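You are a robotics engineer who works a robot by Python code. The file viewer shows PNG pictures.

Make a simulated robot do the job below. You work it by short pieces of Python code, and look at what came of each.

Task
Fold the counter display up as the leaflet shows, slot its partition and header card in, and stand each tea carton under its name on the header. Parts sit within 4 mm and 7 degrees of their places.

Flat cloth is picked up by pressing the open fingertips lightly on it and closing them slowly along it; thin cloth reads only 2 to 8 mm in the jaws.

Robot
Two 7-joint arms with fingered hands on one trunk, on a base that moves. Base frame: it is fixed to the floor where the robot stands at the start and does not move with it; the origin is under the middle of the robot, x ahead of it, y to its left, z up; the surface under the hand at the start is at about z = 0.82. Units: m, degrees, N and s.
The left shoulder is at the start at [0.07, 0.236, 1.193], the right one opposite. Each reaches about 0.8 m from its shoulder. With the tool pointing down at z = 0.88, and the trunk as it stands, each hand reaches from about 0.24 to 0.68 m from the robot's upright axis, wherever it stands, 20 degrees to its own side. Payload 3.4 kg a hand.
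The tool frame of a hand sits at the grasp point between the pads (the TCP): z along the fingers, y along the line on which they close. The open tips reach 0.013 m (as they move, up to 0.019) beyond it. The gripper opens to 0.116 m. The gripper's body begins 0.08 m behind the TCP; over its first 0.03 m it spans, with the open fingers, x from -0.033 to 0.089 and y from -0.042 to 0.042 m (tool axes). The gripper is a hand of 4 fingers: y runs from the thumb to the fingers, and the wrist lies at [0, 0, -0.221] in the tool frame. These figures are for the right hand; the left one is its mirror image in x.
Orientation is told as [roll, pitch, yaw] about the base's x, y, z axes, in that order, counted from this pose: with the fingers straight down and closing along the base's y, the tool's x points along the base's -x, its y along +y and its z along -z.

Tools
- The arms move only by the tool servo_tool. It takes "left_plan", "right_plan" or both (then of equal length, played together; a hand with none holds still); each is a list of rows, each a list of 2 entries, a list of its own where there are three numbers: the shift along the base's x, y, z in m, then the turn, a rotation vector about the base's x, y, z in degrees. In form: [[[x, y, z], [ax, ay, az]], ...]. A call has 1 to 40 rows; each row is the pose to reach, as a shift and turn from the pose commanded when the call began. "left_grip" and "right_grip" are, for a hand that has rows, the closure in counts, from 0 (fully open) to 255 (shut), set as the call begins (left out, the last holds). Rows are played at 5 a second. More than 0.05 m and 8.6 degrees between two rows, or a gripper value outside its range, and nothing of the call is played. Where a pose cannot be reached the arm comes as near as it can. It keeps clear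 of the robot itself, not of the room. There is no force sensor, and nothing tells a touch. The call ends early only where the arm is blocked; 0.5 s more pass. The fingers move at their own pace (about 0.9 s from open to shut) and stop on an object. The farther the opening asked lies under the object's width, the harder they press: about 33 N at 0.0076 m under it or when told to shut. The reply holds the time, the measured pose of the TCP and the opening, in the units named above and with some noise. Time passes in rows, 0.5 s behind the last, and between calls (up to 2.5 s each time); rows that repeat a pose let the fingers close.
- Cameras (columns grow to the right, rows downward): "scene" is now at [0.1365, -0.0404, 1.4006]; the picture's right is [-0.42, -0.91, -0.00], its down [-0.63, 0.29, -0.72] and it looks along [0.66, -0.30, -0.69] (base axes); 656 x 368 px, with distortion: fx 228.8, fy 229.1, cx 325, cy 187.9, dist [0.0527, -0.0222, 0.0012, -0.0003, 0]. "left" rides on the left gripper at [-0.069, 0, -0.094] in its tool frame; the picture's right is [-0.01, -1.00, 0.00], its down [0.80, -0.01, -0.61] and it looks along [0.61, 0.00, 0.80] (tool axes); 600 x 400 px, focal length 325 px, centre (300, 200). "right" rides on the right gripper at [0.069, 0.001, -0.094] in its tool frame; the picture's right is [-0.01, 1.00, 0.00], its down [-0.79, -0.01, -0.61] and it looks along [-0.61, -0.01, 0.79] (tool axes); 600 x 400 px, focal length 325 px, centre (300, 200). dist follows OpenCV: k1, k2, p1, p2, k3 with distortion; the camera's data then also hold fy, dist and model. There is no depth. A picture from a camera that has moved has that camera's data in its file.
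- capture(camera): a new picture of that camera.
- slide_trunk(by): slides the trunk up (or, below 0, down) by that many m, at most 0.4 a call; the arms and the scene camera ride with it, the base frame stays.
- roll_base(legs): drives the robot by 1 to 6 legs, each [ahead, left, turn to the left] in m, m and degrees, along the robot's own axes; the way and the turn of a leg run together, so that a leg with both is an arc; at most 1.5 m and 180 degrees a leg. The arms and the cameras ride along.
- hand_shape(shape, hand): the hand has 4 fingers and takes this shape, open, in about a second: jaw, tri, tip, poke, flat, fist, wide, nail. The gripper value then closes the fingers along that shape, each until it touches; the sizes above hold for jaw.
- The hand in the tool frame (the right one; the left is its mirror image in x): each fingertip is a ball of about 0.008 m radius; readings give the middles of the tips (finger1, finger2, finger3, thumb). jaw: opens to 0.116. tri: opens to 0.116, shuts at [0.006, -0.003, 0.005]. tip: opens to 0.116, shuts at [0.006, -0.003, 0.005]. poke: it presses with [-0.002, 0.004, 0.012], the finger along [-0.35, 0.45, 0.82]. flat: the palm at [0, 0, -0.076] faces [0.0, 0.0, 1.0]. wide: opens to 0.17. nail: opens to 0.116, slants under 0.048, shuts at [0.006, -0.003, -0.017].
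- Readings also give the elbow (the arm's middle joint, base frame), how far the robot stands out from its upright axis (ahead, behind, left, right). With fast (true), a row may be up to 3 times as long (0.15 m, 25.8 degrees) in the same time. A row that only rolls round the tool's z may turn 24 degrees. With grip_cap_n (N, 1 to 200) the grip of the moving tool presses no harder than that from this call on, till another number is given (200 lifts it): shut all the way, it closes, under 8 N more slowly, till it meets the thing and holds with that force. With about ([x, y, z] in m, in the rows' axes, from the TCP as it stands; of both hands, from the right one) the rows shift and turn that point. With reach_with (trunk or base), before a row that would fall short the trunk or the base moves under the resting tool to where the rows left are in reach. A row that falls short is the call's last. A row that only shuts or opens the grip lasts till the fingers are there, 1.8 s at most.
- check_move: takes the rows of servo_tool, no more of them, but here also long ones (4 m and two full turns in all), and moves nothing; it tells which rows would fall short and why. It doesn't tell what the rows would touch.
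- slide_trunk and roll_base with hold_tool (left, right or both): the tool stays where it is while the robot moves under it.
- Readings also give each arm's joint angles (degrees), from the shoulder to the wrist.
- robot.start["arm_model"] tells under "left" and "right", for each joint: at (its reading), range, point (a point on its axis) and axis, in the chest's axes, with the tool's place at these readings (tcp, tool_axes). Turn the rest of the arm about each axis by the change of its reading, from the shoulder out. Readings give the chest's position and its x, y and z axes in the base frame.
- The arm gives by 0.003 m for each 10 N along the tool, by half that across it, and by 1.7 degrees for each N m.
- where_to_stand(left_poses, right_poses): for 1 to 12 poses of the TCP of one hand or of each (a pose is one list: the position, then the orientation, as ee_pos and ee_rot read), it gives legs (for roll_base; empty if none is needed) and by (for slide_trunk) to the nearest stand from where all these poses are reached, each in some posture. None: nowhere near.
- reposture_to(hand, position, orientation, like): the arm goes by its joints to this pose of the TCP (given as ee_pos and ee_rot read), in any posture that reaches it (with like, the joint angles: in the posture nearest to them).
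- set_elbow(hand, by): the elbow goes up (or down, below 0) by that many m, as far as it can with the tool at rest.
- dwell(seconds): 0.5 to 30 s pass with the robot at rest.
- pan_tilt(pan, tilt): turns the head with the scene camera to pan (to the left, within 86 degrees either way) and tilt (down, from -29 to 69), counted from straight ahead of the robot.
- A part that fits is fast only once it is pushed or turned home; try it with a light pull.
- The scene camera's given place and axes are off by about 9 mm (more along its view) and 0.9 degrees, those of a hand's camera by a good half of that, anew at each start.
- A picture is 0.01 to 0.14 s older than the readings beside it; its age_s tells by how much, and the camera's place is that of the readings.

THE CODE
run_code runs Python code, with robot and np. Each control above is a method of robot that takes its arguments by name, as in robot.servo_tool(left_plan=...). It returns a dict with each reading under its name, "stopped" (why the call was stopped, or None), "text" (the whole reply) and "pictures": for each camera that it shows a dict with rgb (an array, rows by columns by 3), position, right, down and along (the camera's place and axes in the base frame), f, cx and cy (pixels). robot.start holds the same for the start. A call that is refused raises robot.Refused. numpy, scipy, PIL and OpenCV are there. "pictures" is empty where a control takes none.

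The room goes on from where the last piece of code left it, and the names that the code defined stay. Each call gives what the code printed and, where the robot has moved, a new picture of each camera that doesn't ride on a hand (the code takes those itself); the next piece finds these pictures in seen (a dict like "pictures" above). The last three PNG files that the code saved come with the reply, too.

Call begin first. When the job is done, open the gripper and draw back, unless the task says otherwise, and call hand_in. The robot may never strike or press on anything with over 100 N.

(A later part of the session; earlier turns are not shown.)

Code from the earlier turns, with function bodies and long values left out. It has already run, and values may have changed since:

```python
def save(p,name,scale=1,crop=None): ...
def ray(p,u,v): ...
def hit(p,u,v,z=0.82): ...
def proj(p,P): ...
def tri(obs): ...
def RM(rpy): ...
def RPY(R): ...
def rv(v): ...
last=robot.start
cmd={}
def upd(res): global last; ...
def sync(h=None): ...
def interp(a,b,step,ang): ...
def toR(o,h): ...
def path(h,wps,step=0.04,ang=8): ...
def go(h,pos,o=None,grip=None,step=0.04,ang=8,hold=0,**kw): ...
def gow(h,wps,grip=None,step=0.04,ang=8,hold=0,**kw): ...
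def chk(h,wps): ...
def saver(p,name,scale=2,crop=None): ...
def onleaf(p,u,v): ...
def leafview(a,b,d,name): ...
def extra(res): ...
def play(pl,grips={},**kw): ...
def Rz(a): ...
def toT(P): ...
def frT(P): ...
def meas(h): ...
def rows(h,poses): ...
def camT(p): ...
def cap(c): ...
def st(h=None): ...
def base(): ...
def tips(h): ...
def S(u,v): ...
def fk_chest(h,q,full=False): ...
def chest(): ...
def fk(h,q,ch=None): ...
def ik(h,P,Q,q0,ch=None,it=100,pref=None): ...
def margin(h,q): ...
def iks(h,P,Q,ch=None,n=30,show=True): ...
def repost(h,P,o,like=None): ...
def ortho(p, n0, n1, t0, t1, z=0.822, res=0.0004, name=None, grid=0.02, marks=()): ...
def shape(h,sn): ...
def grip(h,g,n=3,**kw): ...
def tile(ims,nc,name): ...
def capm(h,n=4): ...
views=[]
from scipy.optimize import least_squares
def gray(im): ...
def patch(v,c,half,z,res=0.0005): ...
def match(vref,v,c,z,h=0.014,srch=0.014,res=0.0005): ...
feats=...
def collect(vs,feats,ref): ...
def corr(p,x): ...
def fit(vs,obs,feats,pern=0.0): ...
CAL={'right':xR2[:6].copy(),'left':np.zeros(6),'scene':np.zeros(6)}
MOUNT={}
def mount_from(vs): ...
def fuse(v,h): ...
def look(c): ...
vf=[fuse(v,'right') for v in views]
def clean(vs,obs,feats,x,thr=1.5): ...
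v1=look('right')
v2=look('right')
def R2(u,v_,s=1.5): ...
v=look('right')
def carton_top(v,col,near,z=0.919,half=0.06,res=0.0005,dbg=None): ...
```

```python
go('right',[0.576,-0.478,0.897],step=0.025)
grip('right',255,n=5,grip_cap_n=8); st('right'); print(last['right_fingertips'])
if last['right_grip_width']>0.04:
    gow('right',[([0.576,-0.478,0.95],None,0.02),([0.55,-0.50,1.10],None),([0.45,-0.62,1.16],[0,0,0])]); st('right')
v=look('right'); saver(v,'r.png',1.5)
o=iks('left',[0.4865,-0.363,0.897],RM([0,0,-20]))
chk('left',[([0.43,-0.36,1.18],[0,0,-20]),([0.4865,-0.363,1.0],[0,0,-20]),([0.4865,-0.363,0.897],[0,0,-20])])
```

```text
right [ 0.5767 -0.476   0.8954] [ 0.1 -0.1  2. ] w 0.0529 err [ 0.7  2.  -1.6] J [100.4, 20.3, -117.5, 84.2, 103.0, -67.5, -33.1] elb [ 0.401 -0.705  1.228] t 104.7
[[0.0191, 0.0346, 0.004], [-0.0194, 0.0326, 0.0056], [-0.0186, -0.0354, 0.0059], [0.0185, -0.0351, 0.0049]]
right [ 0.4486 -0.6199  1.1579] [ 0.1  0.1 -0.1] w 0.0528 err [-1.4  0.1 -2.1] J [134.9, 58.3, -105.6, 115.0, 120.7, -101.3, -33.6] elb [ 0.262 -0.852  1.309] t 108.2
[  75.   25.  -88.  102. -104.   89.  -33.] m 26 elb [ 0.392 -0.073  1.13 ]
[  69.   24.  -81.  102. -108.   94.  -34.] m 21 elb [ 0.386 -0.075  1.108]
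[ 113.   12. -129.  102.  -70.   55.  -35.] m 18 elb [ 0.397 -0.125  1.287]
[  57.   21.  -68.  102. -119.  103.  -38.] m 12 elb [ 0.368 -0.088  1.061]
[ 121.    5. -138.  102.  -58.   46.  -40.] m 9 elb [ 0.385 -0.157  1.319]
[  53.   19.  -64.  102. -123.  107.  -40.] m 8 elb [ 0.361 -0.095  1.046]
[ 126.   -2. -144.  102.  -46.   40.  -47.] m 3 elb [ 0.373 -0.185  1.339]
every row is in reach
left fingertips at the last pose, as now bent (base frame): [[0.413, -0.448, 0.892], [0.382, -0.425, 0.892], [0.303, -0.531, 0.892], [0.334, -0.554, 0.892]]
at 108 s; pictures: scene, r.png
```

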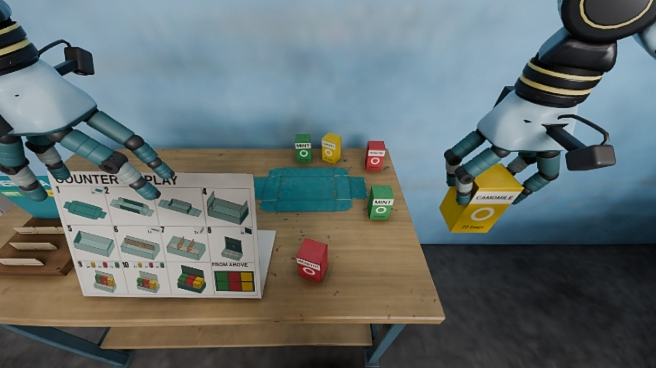

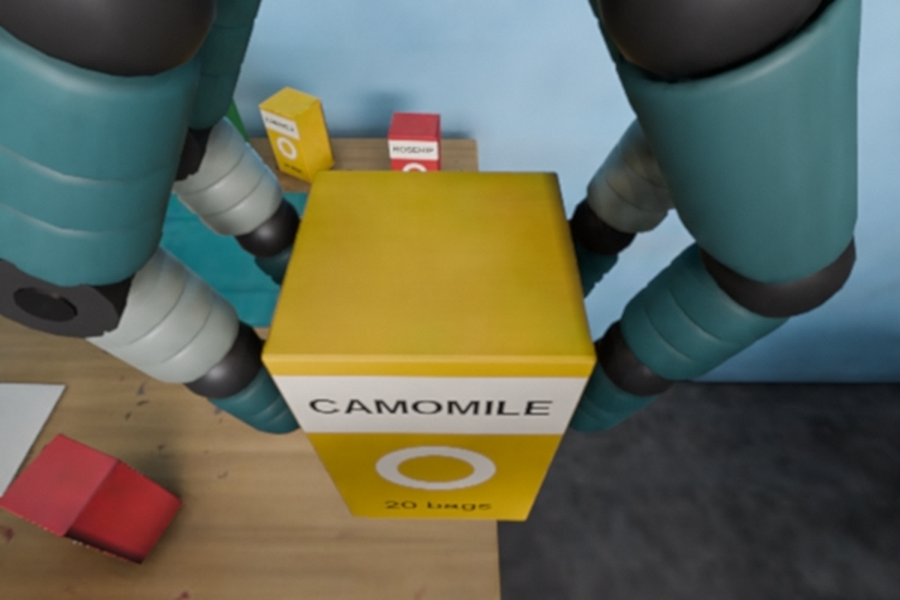

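```python
LF=np.array([[0.4205+ (0.5625-0.4205)*a+0.012*b, -0.243+0.42*b, 0.82+0.27*a] for a in np.linspace(0,1,15) for b in np.linspace(0,1,22)])
def segd(P,a,b):
    d=b-a;t=np.clip((P-a)@d/(d@d),0,1);return np.linalg.norm(P-a-t[:,None]*d,axis=1).min()
def leafclear(h,q=None):
    q=last[h+'_joint angles'] if q is None else q
    P,Q,pts,_=fk(h,q); sg=1 if h=='right' else -1
    return dict(fore=round(segd(LF,pts[3],pts[5])-0.05,3),upper=round(segd(LF,pts[1],pts[3])-0.055,3),hand=round(segd(LF,pts[5],P-Q[:,2]*0.07)-0.05,3),cam=round(np.linalg.norm(LF-(P+Q@[sg*0.075,0,-0.1]),axis=1).min()-0.025,3),fing=round(segd(LF,P+Q@[0,0.07,-0.01],P+Q@[0,-0.07,-0.01])-0.035,3))
def sim(h,wps,show=True):
    q=np.array(last[h+'_joint angles'],float);mn={};mm=999;allok=True
    for P,Q in path(h,wps):
        q,ok=ik(h,P,Q,q);allok&=ok;c=leafclear(h,q);mm=min(mm,margin(h,q))
        for k in c: mn[k]=min(mn.get(k,9),float(c[k]))
    if show: print('ok',allok,'margin',round(mm),mn,'q',np.round(q))
    return allok,min(mn.values())
gow('left',[([0.43,-0.40,1.18],[0,0,0])]);st('left')
shape('left','wide')
vl=[]
for P,o in (([0.58,-0.42,1.14],[0,-30,0]),([0.68,-0.44,1.05],[0,-35,0]),([0.64,-0.44,1.02],[0,-15,-40]),([0.62,-0.46,1.03],[0,0,-80]),([0.62,-0.42,1.12],[0,-20,-30]),([0.62,-0.44,1.14],[0,-20,50])):
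    ok,cl=sim('left',[(P,o)])
    if cl<0.03: print('skip');continue
    try: go('left',P,o)
    except RuntimeError: pass
    st('left'); vl.append(capm('left'))
tile([ortho(v,0.4,0.85,-0.68,-0.2,z=0.82,res=0.0012,grid=0) for v in vl],3,'t1.png')
```

```text
left [ 0.4275 -0.3974  1.1777] [ 0.   0.1 -0.2] w 0.1158 err [-2.5  2.6 -2.3] J [128.0, 18.3, -92.5, 97.8, -52.9, 94.6, -9.8] elb [ 0.352 -0.102  1.36 ] t 110.6
ok True margin 24 {'fore': 0.24, 'upper': 0.274, 'hand': 0.159, 'cam': 0.225, 'fing': 0.088} q [ 126.   11. -105.   93.  -84.   76.  -10.]
left [ 0.5804 -0.4195  1.1406] [ -0.1 -29.9   0.3] w 0.1688 err [0.4 0.5 0.6] J [126.6, 12.2, -104.4, 93.7, -84.3, 76.7, -9.5] elb [ 0.365 -0.134  1.351] t 113.5
ok True margin 24 {'fore': 0.152, 'upper': 0.204, 'hand': 0.15, 'cam': 0.215, 'fing': 0.088} q [ 113.    1. -114.   73.  -96.   64.  -14.]
left [ 0.679  -0.4413  1.048 ] [  0.4 -34.8  -0.1] w 0.1688 err [-1.  -1.3 -2. ] J [112.4, 1.3, -113.2, 73.9, -96.5, 64.6, -13.3] elb [ 0.398 -0.183  1.288] t 115.5
ok True margin 26 {'fore': 0.119, 'upper': 0.17, 'hand': 0.141, 'cam': 0.223, 'fing': 0.139} q [ 104.    6. -104.   65.  -77.   70.  -72.]
left [ 0.6378 -0.4399  1.0181] [  0.2 -14.9 -40. ] w 0.1688 err [-2.2  0.1 -1.9] J [103.7, 6.5, -103.4, 67.3, -78.1, 70.5, -70.4] elb [ 0.408 -0.16   1.253] t 118.1
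ok True margin 9 {'fore': 0.121, 'upper': 0.165, 'hand': 0.146, 'cam': 0.241, 'fing': 0.168} q [ 101.  -14. -101.   35.  -73.   91. -122.]
left [ 0.6196 -0.4593  1.0295] [ -0.2   0.1 -80. ] w 0.1688 err [-0.4  0.7 -0.5] J [100.9, -12.1, -100.1, 37.7, -73.6, 91.0, -120.9] elb [ 0.398 -0.247  1.239] t 120.5
ok True margin 16 {'fore': 0.144, 'upper': 0.171, 'hand': 0.144, 'cam': 0.236, 'fing': 0.116} q [115.  13. -99.  77. -77.  76. -57.]
left [ 0.6189 -0.4197  1.1192] [  0.1 -20.  -29.8] w 0.1688 err [-1.1  0.3 -0.8] J [116.1, 14.0, -100.8, 78.5, -75.7, 74.4, -55.9] elb [ 0.384 -0.123  1.308] t 123.0
ok True margin 3 {'fore': 0.2, 'upper': 0.231, 'hand': 0.149, 'cam': 0.228, 'fing': 0.1} q [ 118.  -20. -111.   34.  -70.   99.    8.]
left [ 0.6197 -0.4408  1.1394] [  0.3 -20.1  50.1] w 0.1688 err [-0.3 -0.8 -0.6] J [117.9, -18.2, -109.8, 37.0, -71.7, 99.3, 10.0] elb [ 0.367 -0.272  1.302] t 126.2
at 127 s; pictures: scene, t1.png
```

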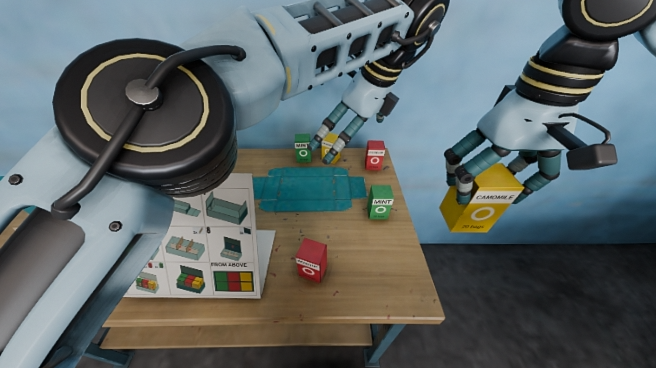

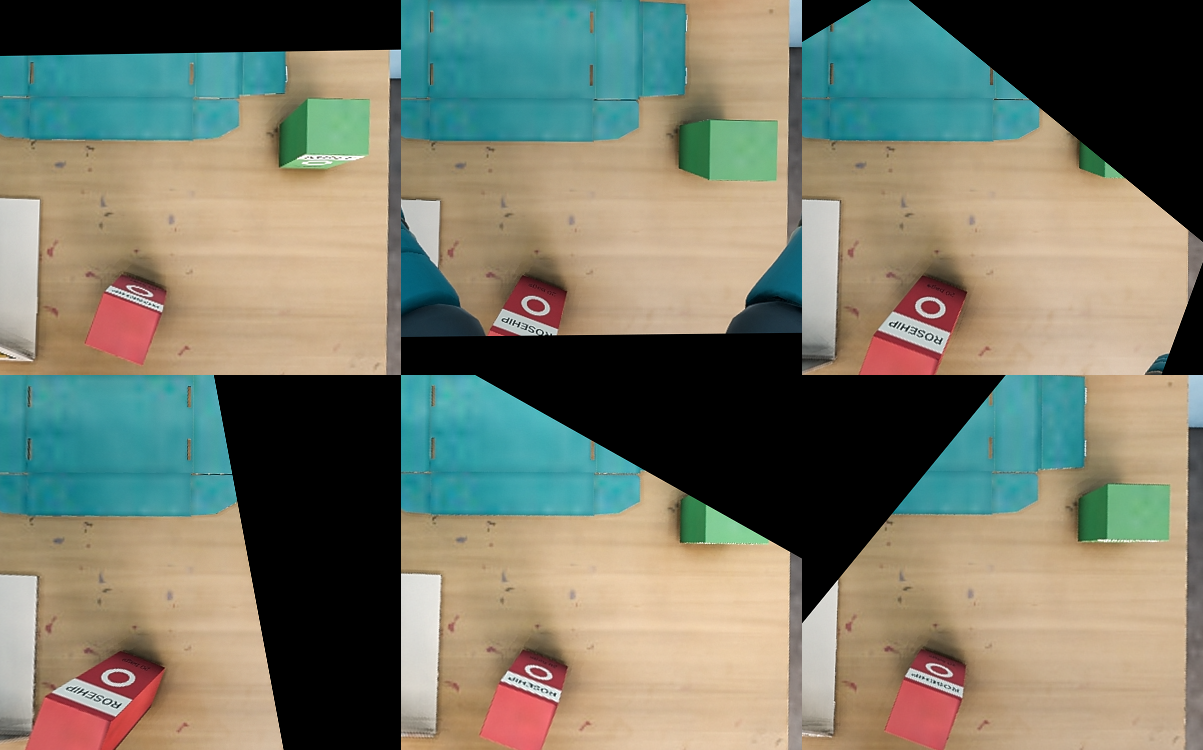

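```python
MOUNT['left']=mount_from(vl); vlf=[fuse(v,'left') for v in vl]
ref=corr(vf[0],CAL['right']); refL=vlf[1]
feats2=feats+[(0.43,-0.42,0),(0.47,-0.245,0),(0.52,-0.35,0),(0.683,-0.517,0),(0.68,-0.428,1),(0.728,-0.428,1)]
def collect2(vs,feats,ref):
    return collect(vs,feats,ref)
allv=vf+vlf+[v1['raw'],v2['raw']]; kinds=[0]*len(vf)+[1]*len(vlf)+[0,0]
obs=[]
for j,f in enumerate(feats2):
    z=0.82+0.0015*f[2]; rf=views[0] if j<len(feats) else vlf[0]
    for i,v in enumerate(allv):
        m=match(rf,v,f,z)
        if m is not None:
            uv=proj(v,m[0])[0]
            if 5<uv[0]<595 and 5<uv[1]<395: obs.append((i,j,uv))
def fit2(vs,kinds,obs,feats,pern=0.0005,pera=0.0015,zprior=None):
    nf=len(feats);nk=max(kinds)+1;o0=6*nk
    I=np.array([o[0] for o in obs]);Jx=np.array([o[1] for o in obs]);UV=np.array([o[2] for o in obs]);fz=np.array([0.0015*f[2] for f in feats])
    def res(x):
        F=np.c_[x[o0+1:o0+1+2*nf].reshape(-1,2),x[o0]+fz];N=x[o0+1+2*nf:].reshape(-1,6);r=np.zeros_like(UV)
        for i,v in enumerate(vs):
            m=I==i
            if m.any(): r[m]=proj(corr(v,x[6*kinds[i]:6*kinds[i]+6]+N[i]),F[Jx[m]])-UV[m]
        return np.r_[r.ravel()/0.25,(x[:o0].reshape(-1,6)/np.array([0.004]*3+[0.007]*3)).ravel(),(F[:,:2]-np.array(feats)[:,:2]).ravel()/0.05,(N/np.array([pern]*3+[pera]*3)).ravel(),(x[o0]-(zprior or 0.82))/(0.0004 if zprior else 0.01)]
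    x0=np.r_[np.zeros(o0),0.82,np.array(feats)[:,:2].ravel(),np.zeros(6*len(vs))]
    o=least_squares(res,x0,loss='cauchy',f_scale=3,x_scale=0.001,max_nfev=30)
    r=res(o.x)[:2*len(obs)]*0.25
    sd=np.sqrt(np.diag(np.linalg.inv(o.jac.T@o.jac)))
    for k in range(nk): print('cam',k,o.x[6*k:6*k+3]*1000,np.degrees(o.x[6*k+3:6*k+6]),'sd',sd[6*k:6*k+3]*1000)
    print('z',o.x[o0],sd[o0],'med px',np.median(abs(r)),(abs(r)>1).sum(),len(r))
    return o.x
xx=fit2(allv,kinds,obs,feats2)
CAL['right']=xx[:6].copy();CAL['left']=xx[6:12].copy()
ortho(corr(vlf[5],CAL['left']),0.42,0.56,-0.43,-0.29,z=0.919,res=0.0002,name='o.png',grid=0.01)
```

```text
cam 0 [-4.6796  0.548   0.1275] [-0.5746  0.1676 -0.1039] sd [0.4437 0.5828 0.7803]
cam 1 [ 0.7475 -2.5912  0.6282] [-0.4578 -0.3256  0.2163] sd [0.4928 0.5934 0.8124]
z 0.81962147951995 0.0011598773131662808 med px 0.0768916583075594 19 508
at 127 s; pictures: o.png
```

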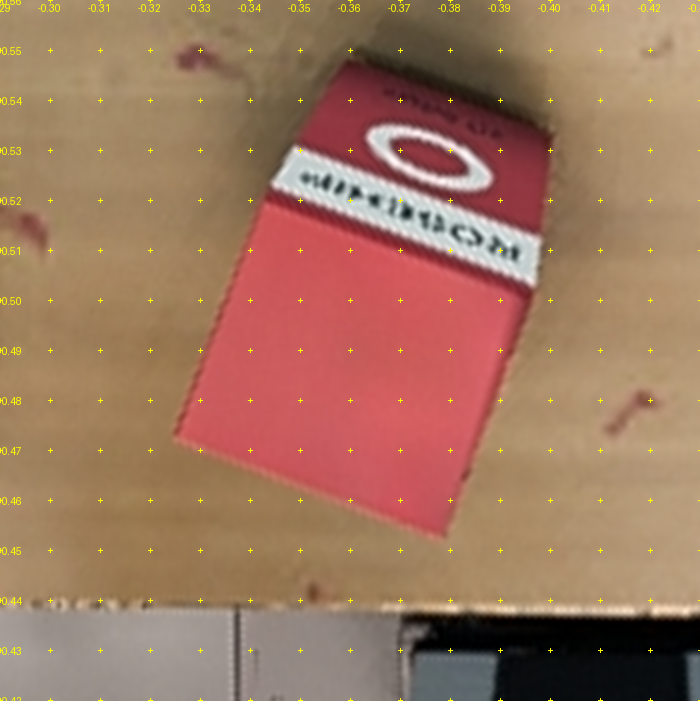

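```python
print(sim('left',[([0.52,-0.40,1.12],[0,0,-20]),([0.486,-0.361,1.0],[0,0,-20]),([0.486,-0.361,0.897],[0,0,-20])]))
go('left',[0.52,-0.42,1.12],[0,0,-20]); shape('left','jaw')
go('left',[0.486,-0.361,0.97],[0,0,-20],grip=50); st('left')
v=look('left'); save(v,'l.png',1.5); ortho(v,0.42,0.56,-0.43,-0.29,z=0.919,res=0.0002,name='o.png',grid=0.01)
```

```text
ok True margin 10 {'fore': 0.072, 'upper': 0.156, 'hand': 0.069, 'cam': 0.119, 'fing': 0.018} q [  99.   21. -113.  103.  -86.   69.  -31.]
(True, 0.018)
left [ 0.4844 -0.3613  0.9711] [ -0.2  -0.3 -19.8] w 0.0945 err [-1.6 -0.3  1.1] J [107.3, 24.0, -108.0, 106.2, -77.8, 75.4, -31.6] elb [ 0.391 -0.076  1.264] t 131.8
at 132 s; pictures: scene, l.png, o.png
```

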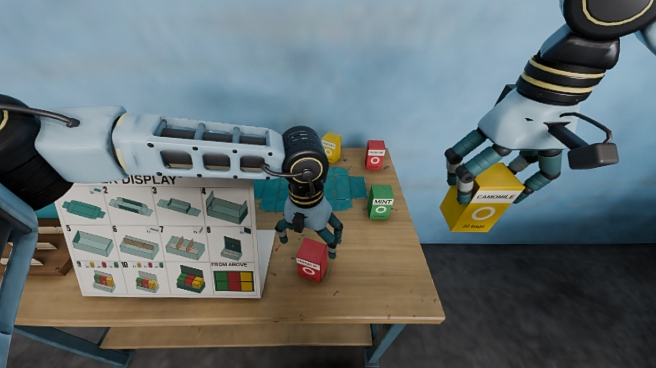

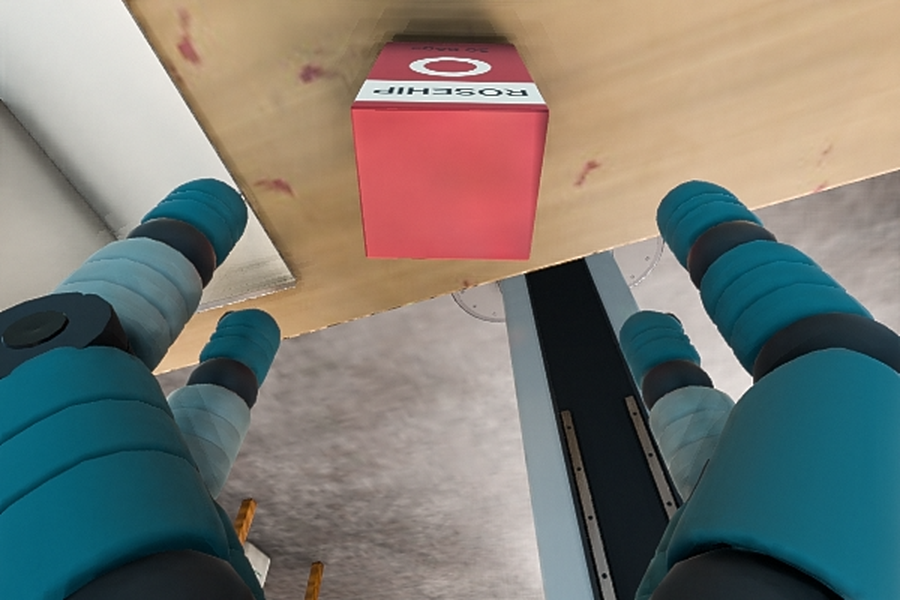

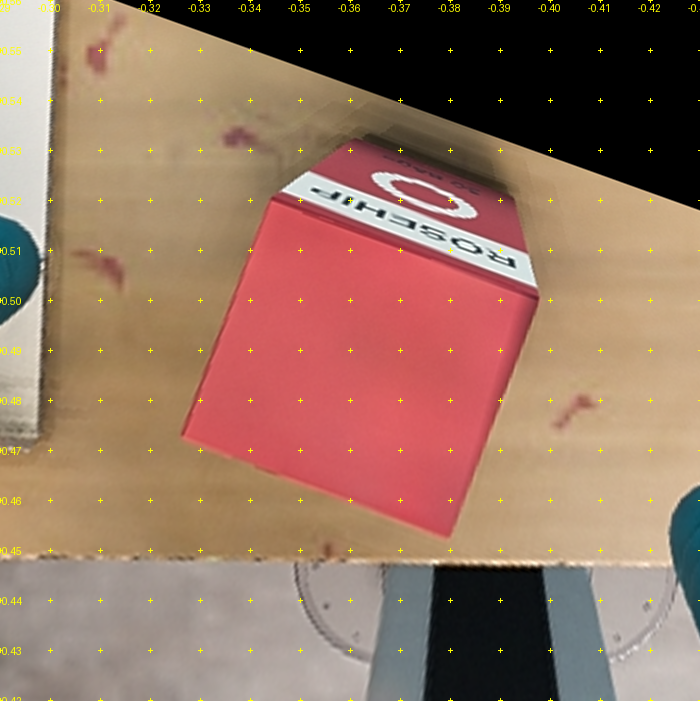

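```python
go('left',[0.4865,-0.362,0.897],step=0.025)
grip('left',255,n=5,grip_cap_n=8); st('left')
assert last['left_grip_width']>0.045
gow('left',[([0.4865,-0.362,0.95],None,0.02),([0.42,-0.36,1.10],[0,0,0]),([0.41,-0.28,1.10],[0,0,0])]); st('left')
go('right',[0.42,-0.60,1.12],[0,0,0])
def drive(n,t,hd=0):
    b,h0,_=base(); d=Rz(-h0)@np.array([n-b[0],t-b[1],0])
    legs=[[float(d[0]),float(d[1]),0]]
    if abs(hd-h0)>0.8: legs.append([0,0,float(hd-h0)])
    res=upd(robot.roll_base(legs=legs))
    if extra(res) or res['stopped']: print(extra(res),res['stopped'])
    sync(); print('base',base())
drive(0.03,0.45); st()
s=look('scene'); save(s,'a.png',2)
```

```text
left [ 0.4853 -0.3606  0.8978] [  0.1  -0.1 -19.9] w 0.0526 err [-1.2  1.4  0.8] J [99.9, 21.2, -114.1, 103.4, -85.6, 68.1, -30.3] elb [ 0.402 -0.086  1.228] t 135.6
left [ 0.4077 -0.2789  1.0993] [-0.2  0.  -0.2] w 0.0529 err [-2.3  1.1 -0.7] J [123.5, 45.8, -98.2, 125.6, -61.9, 89.8, -11.9] elb [0.317 0.012 1.306] t 138.5
base (array([0.0379, 0.4641]), -0.8999999999999986, 1.1949)
left [0.3769 0.5735 1.0989] [ 0.1  0.1 -1. ] w 0.0529 err [0. 0. 0.] J [123.5, 45.7, -98.2, 125.5, -61.9, 89.9, -12.0] elb [0.293 0.867 1.308] t 144.3
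right [0.3835 0.2503 1.1189] [-0.   0.3 -0.8] w 0.0528 err [0. 0. 0.] J [132.6, 60.3, -105.9, 125.7, 119.2, -95.8, -26.2] elb [ 0.221 -0.005  1.296] t 144.3
at 144 s; pictures: scene, a.png
```

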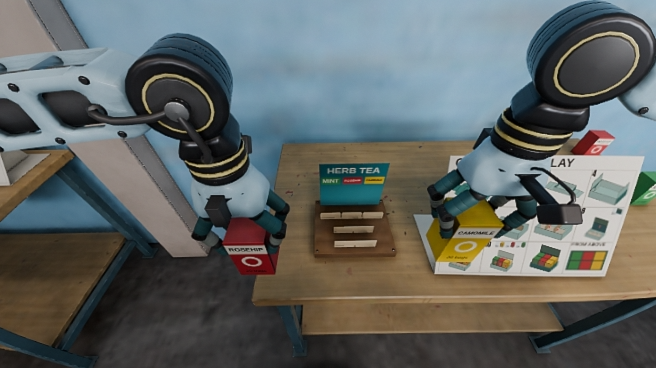

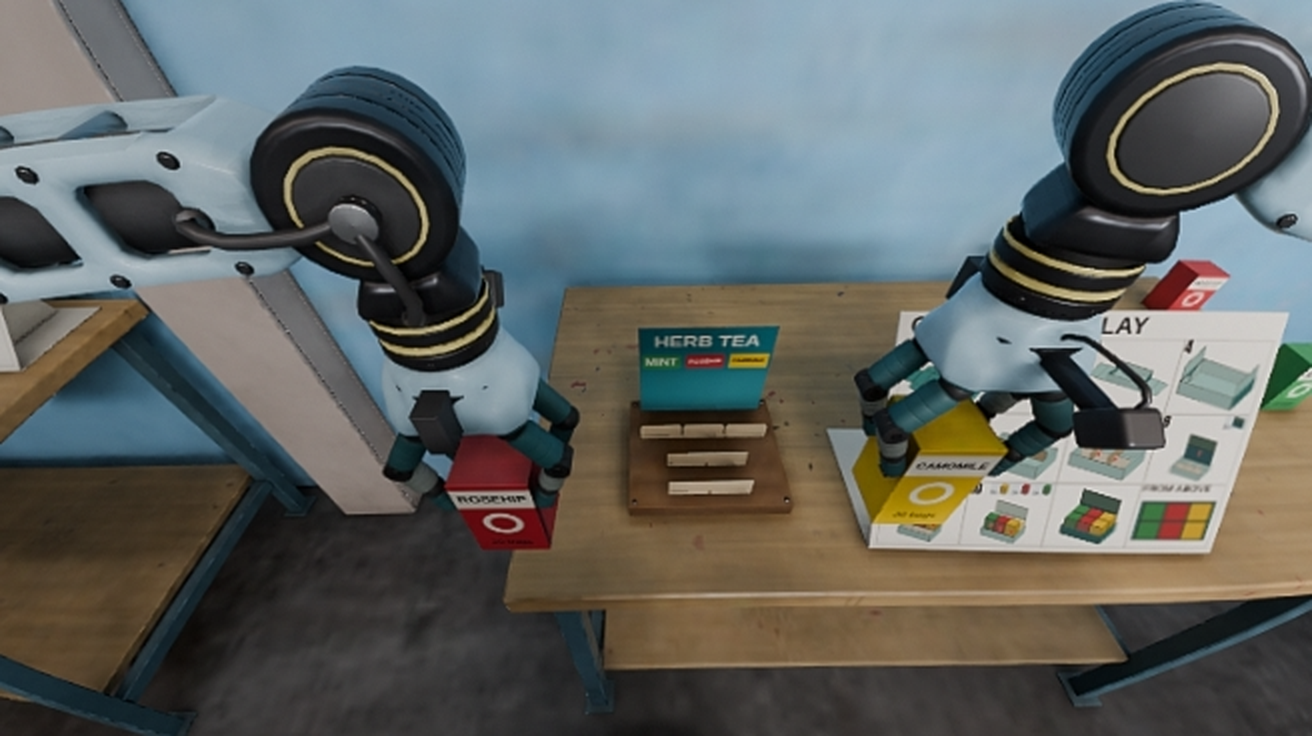

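```python
ortho(s,0.36,0.82,0.12,0.66,z=0.82,res=0.0006,name='o.png')
print(sim('right',[([0.44,0.50,1.1],[0,0,0]),([0.44,0.56,0.9],[0,0,0])]))
```

```text
ok True margin 13 {'fore': 0.232, 'upper': 0.227, 'hand': 0.183, 'cam': 0.282, 'fing': 0.149} q [ 103.  -10. -117.   79.  110.  -65.  -10.]
(True, 0.149)
at 144 s; pictures: o.png
```

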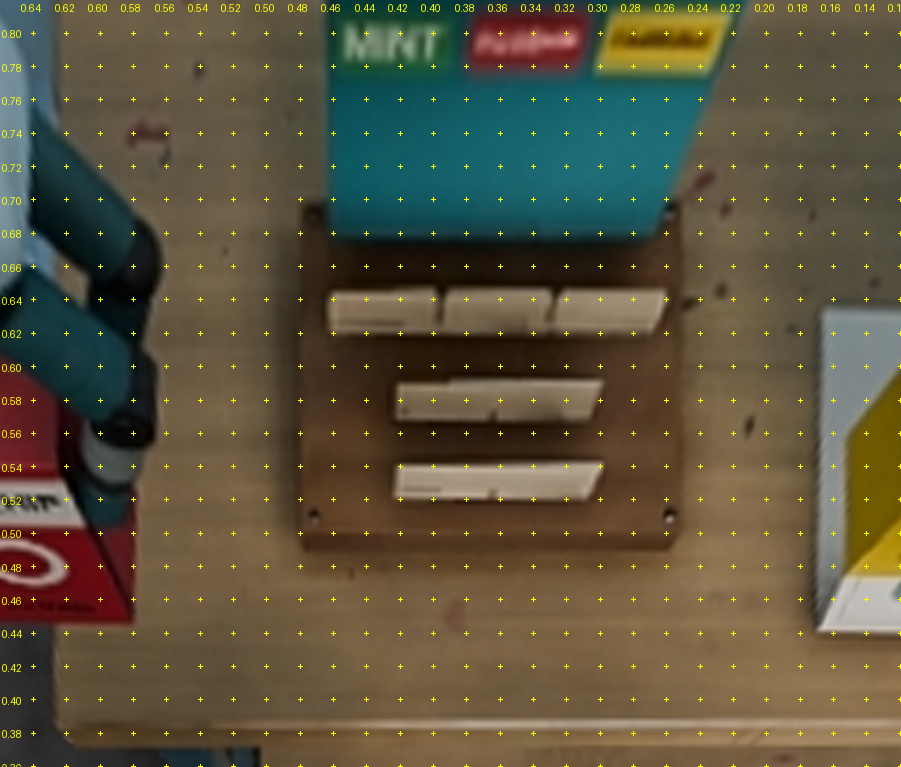

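```python
gow('left',[([0.57,0.565,1.0],[0,0,0]),([0.57,0.565,0.92],None,0.03),([0.57,0.565,0.8975],None,0.008)]); st('left')
grip('left',70,n=3)
gow('left',[([0.57,0.565,0.98],None,0.03),([0.42,0.72,1.12],None)]); st('left')
gow('right',[([0.43,0.45,1.08],[0,0,0]),([0.44,0.545,1.0],None),([0.44,0.545,0.92],None,0.03),([0.44,0.545,0.896],None,0.008)]); st('right')
grip('right',70,n=3)
gow('right',[([0.44,0.545,0.98],None,0.03),([0.44,0.40,1.08],None)],); st('right')
shape('right','wide')
go('right',[0.47,0.37,1.0],[0,0,0]); k1=look('right'); saver(k1,'r.png',2)
go('right',[0.46,0.45,1.03],[0,0,-25]); k2=look('right'); saver(k2,'r2.png',2)
```

```text
left [0.5705 0.5651 0.8984] [-0.1  0.   0. ] w 0.0529 err [0.5 0.1 0.9] J [95.6, 25.3, -111.5, 79.9, -81.3, 71.9, -36.7] elb [0.372 0.782 1.213] t 147.3
left [0.4204 0.7187 1.1184] [-0.2  0.  -0. ] w 0.084 err [ 0.4 -1.3 -1.6] J [125.4, 69.1, -100.7, 119.4, -67.7, 103.0, -37.3] elb [0.221 0.936 1.262] t 152.2
right [0.4387 0.5476 0.8967] [ 0.  -0.1  0.1] w 0.0528 err [-1.3  2.6  0.7] J [102.7, -6.9, -116.7, 82.9, 107.3, -64.4, -8.1] elb [0.368 0.276 1.243] t 156.0
right [0.4384 0.401  1.0791] [ 0.1 -0.3  0.1] w 0.0849 err [-1.6  1.  -0.9] J [123.4, 26.9, -106.5, 107.0, 118.0, -81.6, -17.4] elb [0.321 0.116 1.333] t 159.8
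at 163 s; pictures: scene, r.png, r2.png
```

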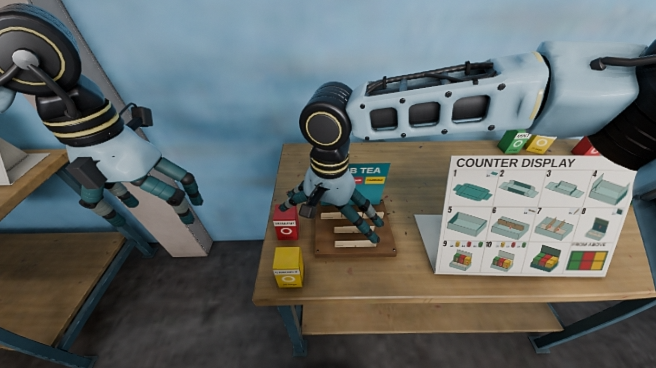

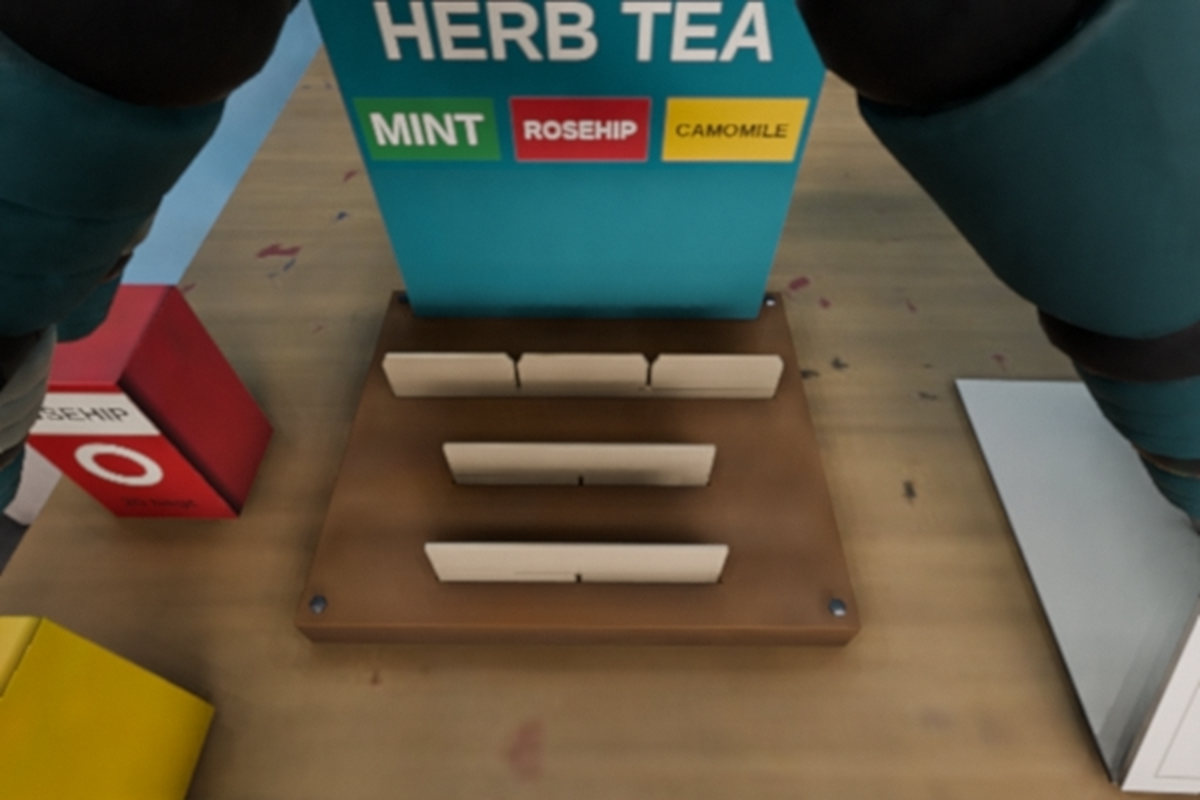

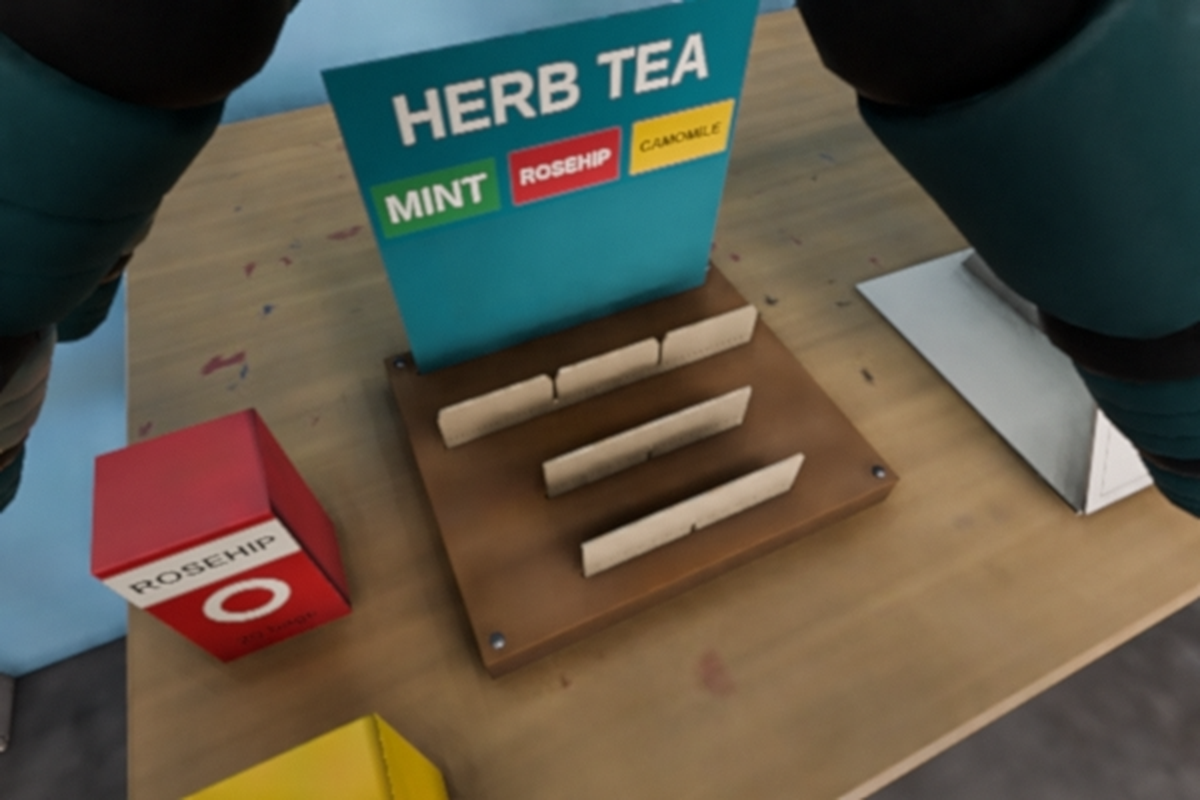

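```python
def T2(a,b): 
    X,e=tri([(k1,*R2(*a,2)),(k2,*R2(*b,2))]); return X,e
for n,a,b in (('s1L',(426,544),(582,543)),('s1R',(728,545),(804,453)),('s1Lb',(441,581),(586,576)),('s2L',(444,444),(543,465)),('s2R',(716,445),(751,386)),('lgLb',(395,396),(447,447)),('lgRb',(774,397),(753,340)),('lgL',(383,360),(438,415)),('lgR',(783,362),(756,310)),('slot1',(517,387),(555,399)),('slot2',(649,385),(661,364)),('hdLb',(412,317),(419,372)),('hdRb',(757,319),(704,283)),('mintTL',(354,98),(372,187)),('camTR',(809,99),(734,99)),('s1slot',(578,574),(693,525))):
    print(n,*T2(a,b))
d=ray(k2,*R2(321,70,2));o=k2['position'];print('hdr top',o+d*(0.668-o[0])/d[0])
shape('right','jaw')
play({'right':path('right',[([0.42,0.26,1.14],[0,0,0])]),'left':path('left',[([0.40,0.60,1.15],[0,0,0])])})
drive(0.09,-0.48); st()
s=look('scene'); save(s,'a.png',2)
```

```text
s1L [0.5083 0.4321 0.8699] [array([-0.1,  1.1]), array([-0.3, -0.9])]
s1R [0.5055 0.3205 0.8725] [array([-0.,  0.]), array([-0., -0.])]
s1Lb [0.506  0.4319 0.8405] [array([-0.1,  0.8]), array([-0.2, -0.6])]
s2L [0.553  0.4321 0.869 ] [array([-0. ,  0.1]), array([-0. , -0.1])]
s2R [0.5507 0.3196 0.8711] [array([-0. ,  0.1]), array([-0. , -0.1])]
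lgLb [0.6015 0.4686 0.841 ] [array([-0.1,  0.6]), array([-0.1, -0.6])]
lgRb [0.596  0.2827 0.8452] [array([ 0., -0.]), array([0., 0.])]
lgL [0.6026 0.468  0.867 ] [array([-0.1,  0.9]), array([-0.2, -0.9])]
lgR [0.6008 0.2819 0.8652] [array([ 0. , -0.2]), array([0. , 0.1])]
slot1 [0.6002 0.4072 0.8497] [array([-0.1,  0.9]), array([-0.2, -0.8])]
slot2 [0.5985 0.3436 0.851 ] [array([ 0.1, -0.4]), array([0.1, 0.3])]
hdLb [0.6533 0.4682 0.8455] [array([-0.1,  1.3]), array([-0.3, -1.2])]
hdRb [0.6531 0.2816 0.8423] [array([-0.1,  0.6]), array([-0.1, -0.5])]
mintTL [0.6498 0.4627 0.9664] [array([-0. ,  0.4]), array([-0.1, -0.4])]
camTR [0.6491 0.2853 0.9659] [array([-0.2,  0.4]), array([ 0. , -0.4])]
s1slot [0.5059 0.3762 0.8459] [array([-0. ,  0.1]), array([-0. , -0.1])]
hdr top [0.668  0.4666 1.0079]
base (array([ 0.0868, -0.4863]), -0.3000000000000007, 1.1949)
left [ 0.4455 -0.3459  1.1521] [-0.3 -0.1  0.8] w 0.0841 err [0. 0. 0.] J [129.2, 47.7, -97.8, 117.2, -57.0, 96.8, -19.3] elb [ 0.317 -0.072  1.322] t 171.5
right [ 0.4679 -0.6801  1.1413] [-0.2 -0.1  0.7] w 0.1159 err [0. 0. 0.] J [131.7, 53.1, -105.1, 115.6, 120.0, -96.6, -29.9] elb [ 0.298 -0.932  1.314] t 171.5
at 172 s; pictures: scene, a.png
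```

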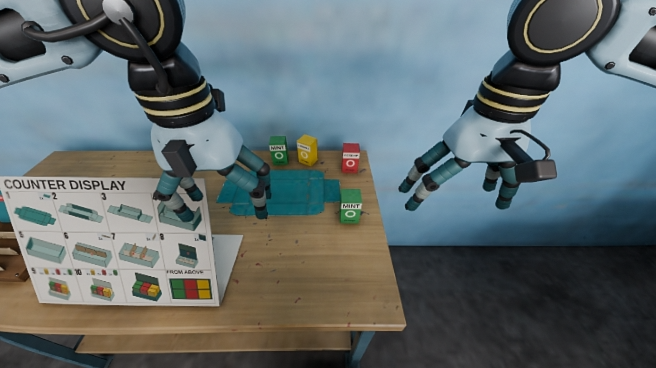

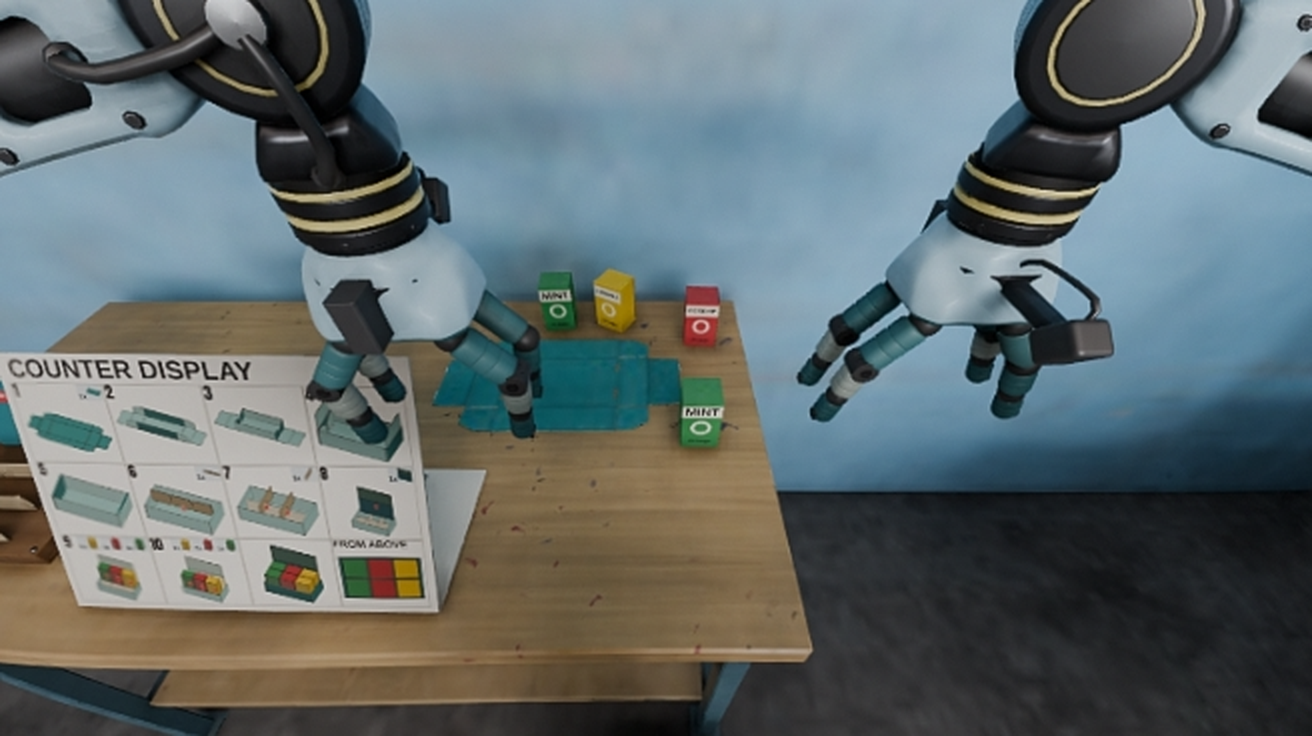

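```python
go('left',[0.40,-0.25,1.17],[0,0,0])
sim('right',[([0.64,-0.562,1.0],[0,-30,0]),([0.675,-0.562,0.895],[0,-30,0]),([0.675,-0.562,0.93],[0,-30,0]),([0.80,-0.615,0.93],[0,-30,0])])
gow('right',[([0.60,-0.562,1.05],[0,0,0]),([0.66,-0.562,0.99],[0,0,0])],grip=50); st('right')
v=look('right'); ortho(v,0.61,0.75,-0.63,-0.49,z=0.919,res=0.0002,name='o.png',grid=0.01)
```

```text
ok True margin 24 {'fore': 0.269, 'upper': 0.48, 'hand': 0.269, 'cam': 0.294, 'fing': 0.234} q [  92.   11. -115.   46.   89.  -50.  -48.]
right [ 0.6595 -0.5604  0.9892] [0.1 0.  0.1] w 0.0937 err [-0.5  1.6 -0.8] J [102.7, 10.9, -110.0, 59.0, 110.0, -81.8, -45.9] elb [ 0.421 -0.753  1.245] t 175.0
at 175 s; pictures: scene, o.png
```

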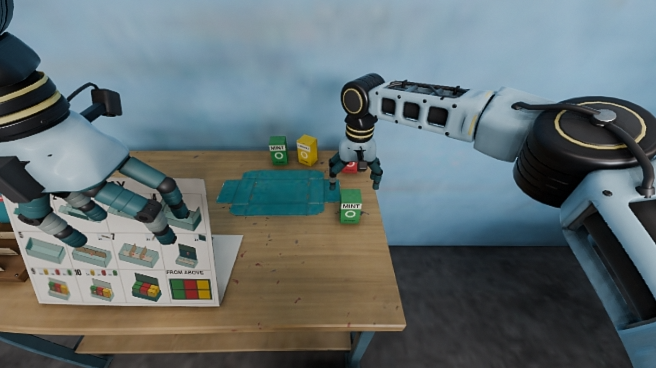

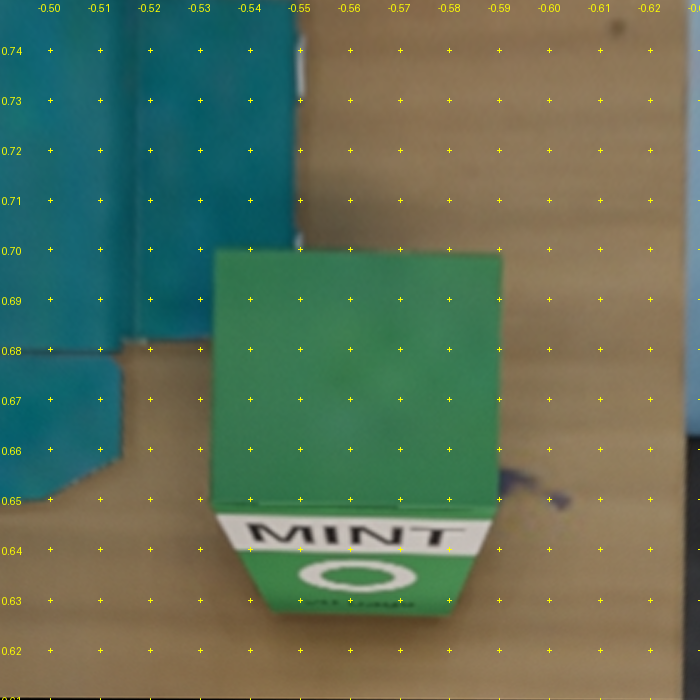

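```python
gow('right',[([0.66,-0.561,0.96],[0,-30,0]),([0.673,-0.561,0.892],None,0.025)])
grip('right',255,n=5,grip_cap_n=8); st('right')
assert last['right_grip_width']>0.045
gow('right',[([0.673,-0.561,0.915],None,0.012),([0.70,-0.612,0.915],None,0.03),([0.795,-0.612,0.912],None,0.03),([0.795,-0.612,0.892],None,0.007)]); st('right')
grip('right',70,n=3)
gow('right',[([0.775,-0.612,0.96],None,0.03),([0.62,-0.5,1.03],[0,0,0])]); st('right')
shape('right','wide')
v=look('right'); ortho(v,0.56,0.96,-0.66,-0.10,z=0.821,res=0.0005,name='o.png')
```

```text
right [ 0.673  -0.5616  0.8906] [  0.2 -30.1  -0. ] w 0.0516 err [-0.  -0.6 -1.4] J [101.7, 17.6, -125.0, 89.2, 68.0, -50.9, -5.1] elb [ 0.419 -0.787  1.233] t 180.0
right [ 0.7963 -0.6112  0.8908] [  0.2 -30.1  -0. ] w 0.0516 err [ 1.3  0.8 -1.2] J [88.7, 10.0, -115.5, 46.6, 85.2, -47.0, -44.5] elb [ 0.425 -0.752  1.177] t 182.7
right [ 0.6196 -0.5009  1.0292] [ 0.   0.  -0.1] w 0.0858 err [-0.4 -0.9 -0.8] J [107.2, 6.7, -106.3, 64.7, 111.4, -84.9, -35.5] elb [ 0.418 -0.733  1.268] t 186.7
at 188 s; pictures: scene, o.png
```

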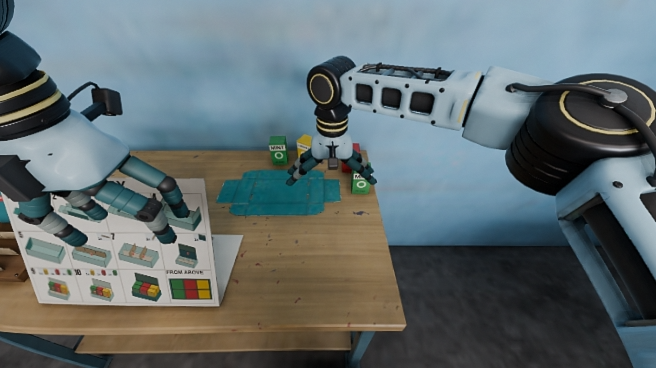

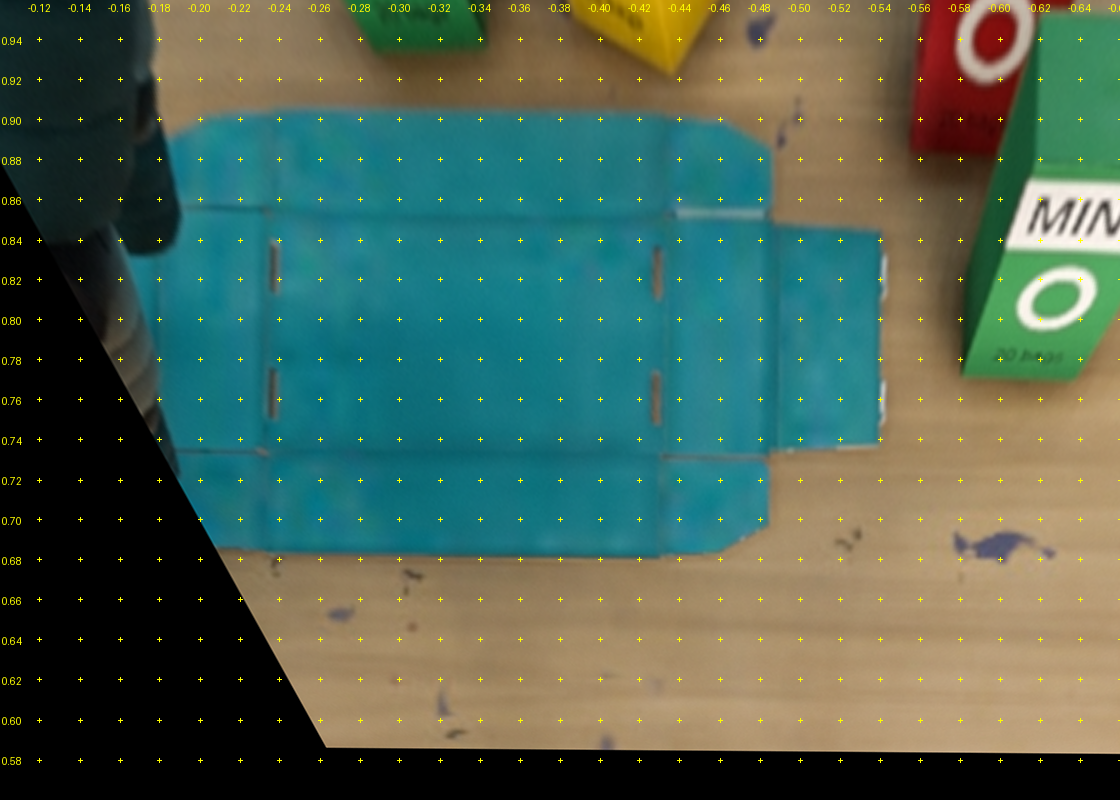

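```python
def blank_outline():
    q=[(0,0.109),(0.054,0.109+0.1),]
    pts=[(0.109,0),(0.109,0.128),(0.092,0.154),(0.06,0.154),(0.054,0.21),(0,0.21)]
    P=[]
    for a,b in zip(pts[:-1],pts[1:]):
        for s_ in np.linspace(0,1,12): P.append(np.array(a)*(1-s_)+np.array(b)*s_)
    P=np.array(P); return np.vstack([P*[sx,sy] for sx in(1,-1) for sy in (1,-1)])
BO=blank_outline()
boxes={'leaf':(0.42,0.613,-0.243,0.18),'grn':(0.77,0.822,-0.642,-0.582),'yel':(0.92,0.99,-0.47,-0.38),'mint':(0.93,0.99,-0.345,-0.285)}
def clr(c):
    P=BO@Rz(c[2])[:2,:2].T+c[:2]; o={}
    for k,(a,b,d,e) in boxes.items():
        o[k]=np.hypot(np.maximum(0,np.maximum(a-P[:,0],P[:,0]-b)),np.maximum(0,np.maximum(d-P[:,1],P[:,1]-e))).min()
    return o
bp=np.array([(0.792,-0.333,-0.5),(0.755,-0.340,-3),(0.745,-0.36,-20),(0.68,-0.46,-20),(0.62,-0.48,-10),(0.54,-0.475,0)])
for a,b in zip(bp[:-1],bp[1:]):
    m={}
    for s_ in np.linspace(0,1,10):
        for k,x in clr(a*(1-s_)+b*s_).items(): m[k]=min(m.get(k,9),round(float(x),3))
    print(m)
shape('right','jaw'); grip('right',50)
Qd=RM([0,-30,0])
def low(h):
    T=tips(h); return np.sort(T[:,2])[:2].mean()-0.008
off=Qd@np.array([0.019,0,0.005]); print(off)
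Pd=np.array([0.752,-0.40,0.8215+0.008])-off
sim('right',[(Pd+[0,0,0.05],Qd),(Pd,Qd)])
gow('right',[(Pd+[0,0,0.06],Qd),(Pd+[0,0,0.008],Qd,0.02)])
for dz in (0.004,0.002,0,-0.002,-0.004):
    go('right',Pd+[0,0,dz]); print(dz,np.round((meas('right')[0]-cmd['right'][0])*1000,1),round(low('right'),4),np.round(RPY(meas('right')[1]),1),last['right_fingertips'][0],last['right_fingertips'][3])
```

```text
{'leaf': 0.038, 'grn': 0.029, 'yel': 0.019, 'mint': 0.029}
{'leaf': 0.038, 'grn': 0.017, 'yel': 0.058, 'mint': 0.04}
{'leaf': 0.04, 'grn': 0.009, 'yel': 0.063, 'mint': 0.04}
{'leaf': 0.018, 'grn': 0.017, 'yel': 0.094, 'mint': 0.108}
{'leaf': 0.02, 'grn': 0.057, 'yel': 0.171, 'mint': 0.183}
[-0.014   0.     -0.0138]
ok False margin 3 {'fore': 0.141, 'upper': 0.343, 'hand': 0.141, 'cam': 0.183, 'fing': 0.165} q [ 71. -20. -90.  21.  53. -51. -37.]
NOTE ['right hand out of reach, approached as far as the arm can: row 5 (row 5: joint 2 at its end (1 is at the shoulder); short by 0.011 m and 1.0 degrees)']
STOPPED None
Traceback (most recent call last):
  File "code33", line 29, in <module>
    gow('right',[(Pd+[0,0,0.06],Qd),(Pd+[0,0,0.008],Qd,0.02)])
    ~~~^^^^^^^^^^^^^^^^^^^^^^^^^^^^^^^^^^^^^^^^^^^^^^^^^^^^^^^
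  File "code3", line 58, in gow
    return play({h:ps},{h:grip},**kw)
  File "code8", line 20, in play
    raise RuntimeError('stopped')
RuntimeError: stopped
at 192 s; pictures: scene
```

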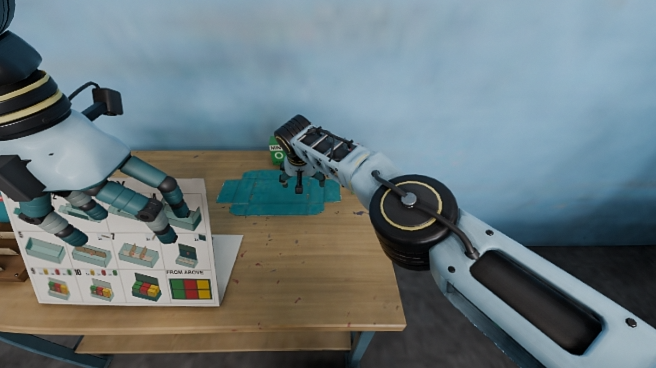

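```python
st('right')
go('right',[0.66,-0.50,0.96],Qd)
drive(0.10,-0.38)
ok,_=sim('right',[(Pd+[0,0,0.05],Qd),(Pd,Qd)]); assert ok
gow('right',[(Pd+[0,0,0.06],Qd),(Pd+[0,0,0.008],Qd,0.02)])
for dz in (0.004,0.002,0,-0.002,-0.004):
    go('right',Pd+[0,0,dz]); print(dz,np.round((meas('right')[0]-cmd['right'][0])*1000,1),round(low('right'),4),np.round(RPY(meas('right')[1]),1),last['right_fingertips'][0],last['right_fingertips'][3])
v=look('right'); saver(v,'r.png',1.5)
```

```text
right [ 0.7347 -0.4228  0.9282] [  0.1 -23.1   0.1] w 0.0931 err [0. 0. 0.] J [86.5, -24.4, -112.3, 14.8, 93.7, -63.6, -47.2] elb [ 0.39  -0.589  1.169] t 192.0
base (array([ 0.0958, -0.3848]), 0.10000000000000142, 1.1915)
ok True margin 20 {'fore': 0.105, 'upper': 0.308, 'hand': 0.104, 'cam': 0.138, 'fing': 0.167} q [  84.   -3. -119.   44.   79.  -47.  -29.]
0.004 [ 1.8 -2.6  0.5] 0.8261 [  0.  -30.1  -0.2] [0.019, 0.0544, 0.0052] [0.0182, -0.0535, 0.0048]
0.002 [ 0.6 -2.7  0.7] 0.8243 [  0.1 -30.1  -0.2] [0.019, 0.0544, 0.0052] [0.0182, -0.0535, 0.0048]
0 [ 2.5 -2.3  1.2] 0.8228 [  0.1 -30.2  -0. ] [0.019, 0.0544, 0.0052] [0.0182, -0.0535, 0.0048]
-0.002 [ 2.5 -2.3  3.1] 0.8228 [  0.1 -30.2  -0. ] [0.019, 0.0544, 0.0052] [0.0181, -0.0546, 0.0046]
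-0.004 [ 2.4 -2.3  5. ] 0.823 [  0.2 -30.3  -0.1] [0.0185, 0.055, 0.0049] [0.0181, -0.0546, 0.0046]
at 201 s; pictures: scene, r.png
```

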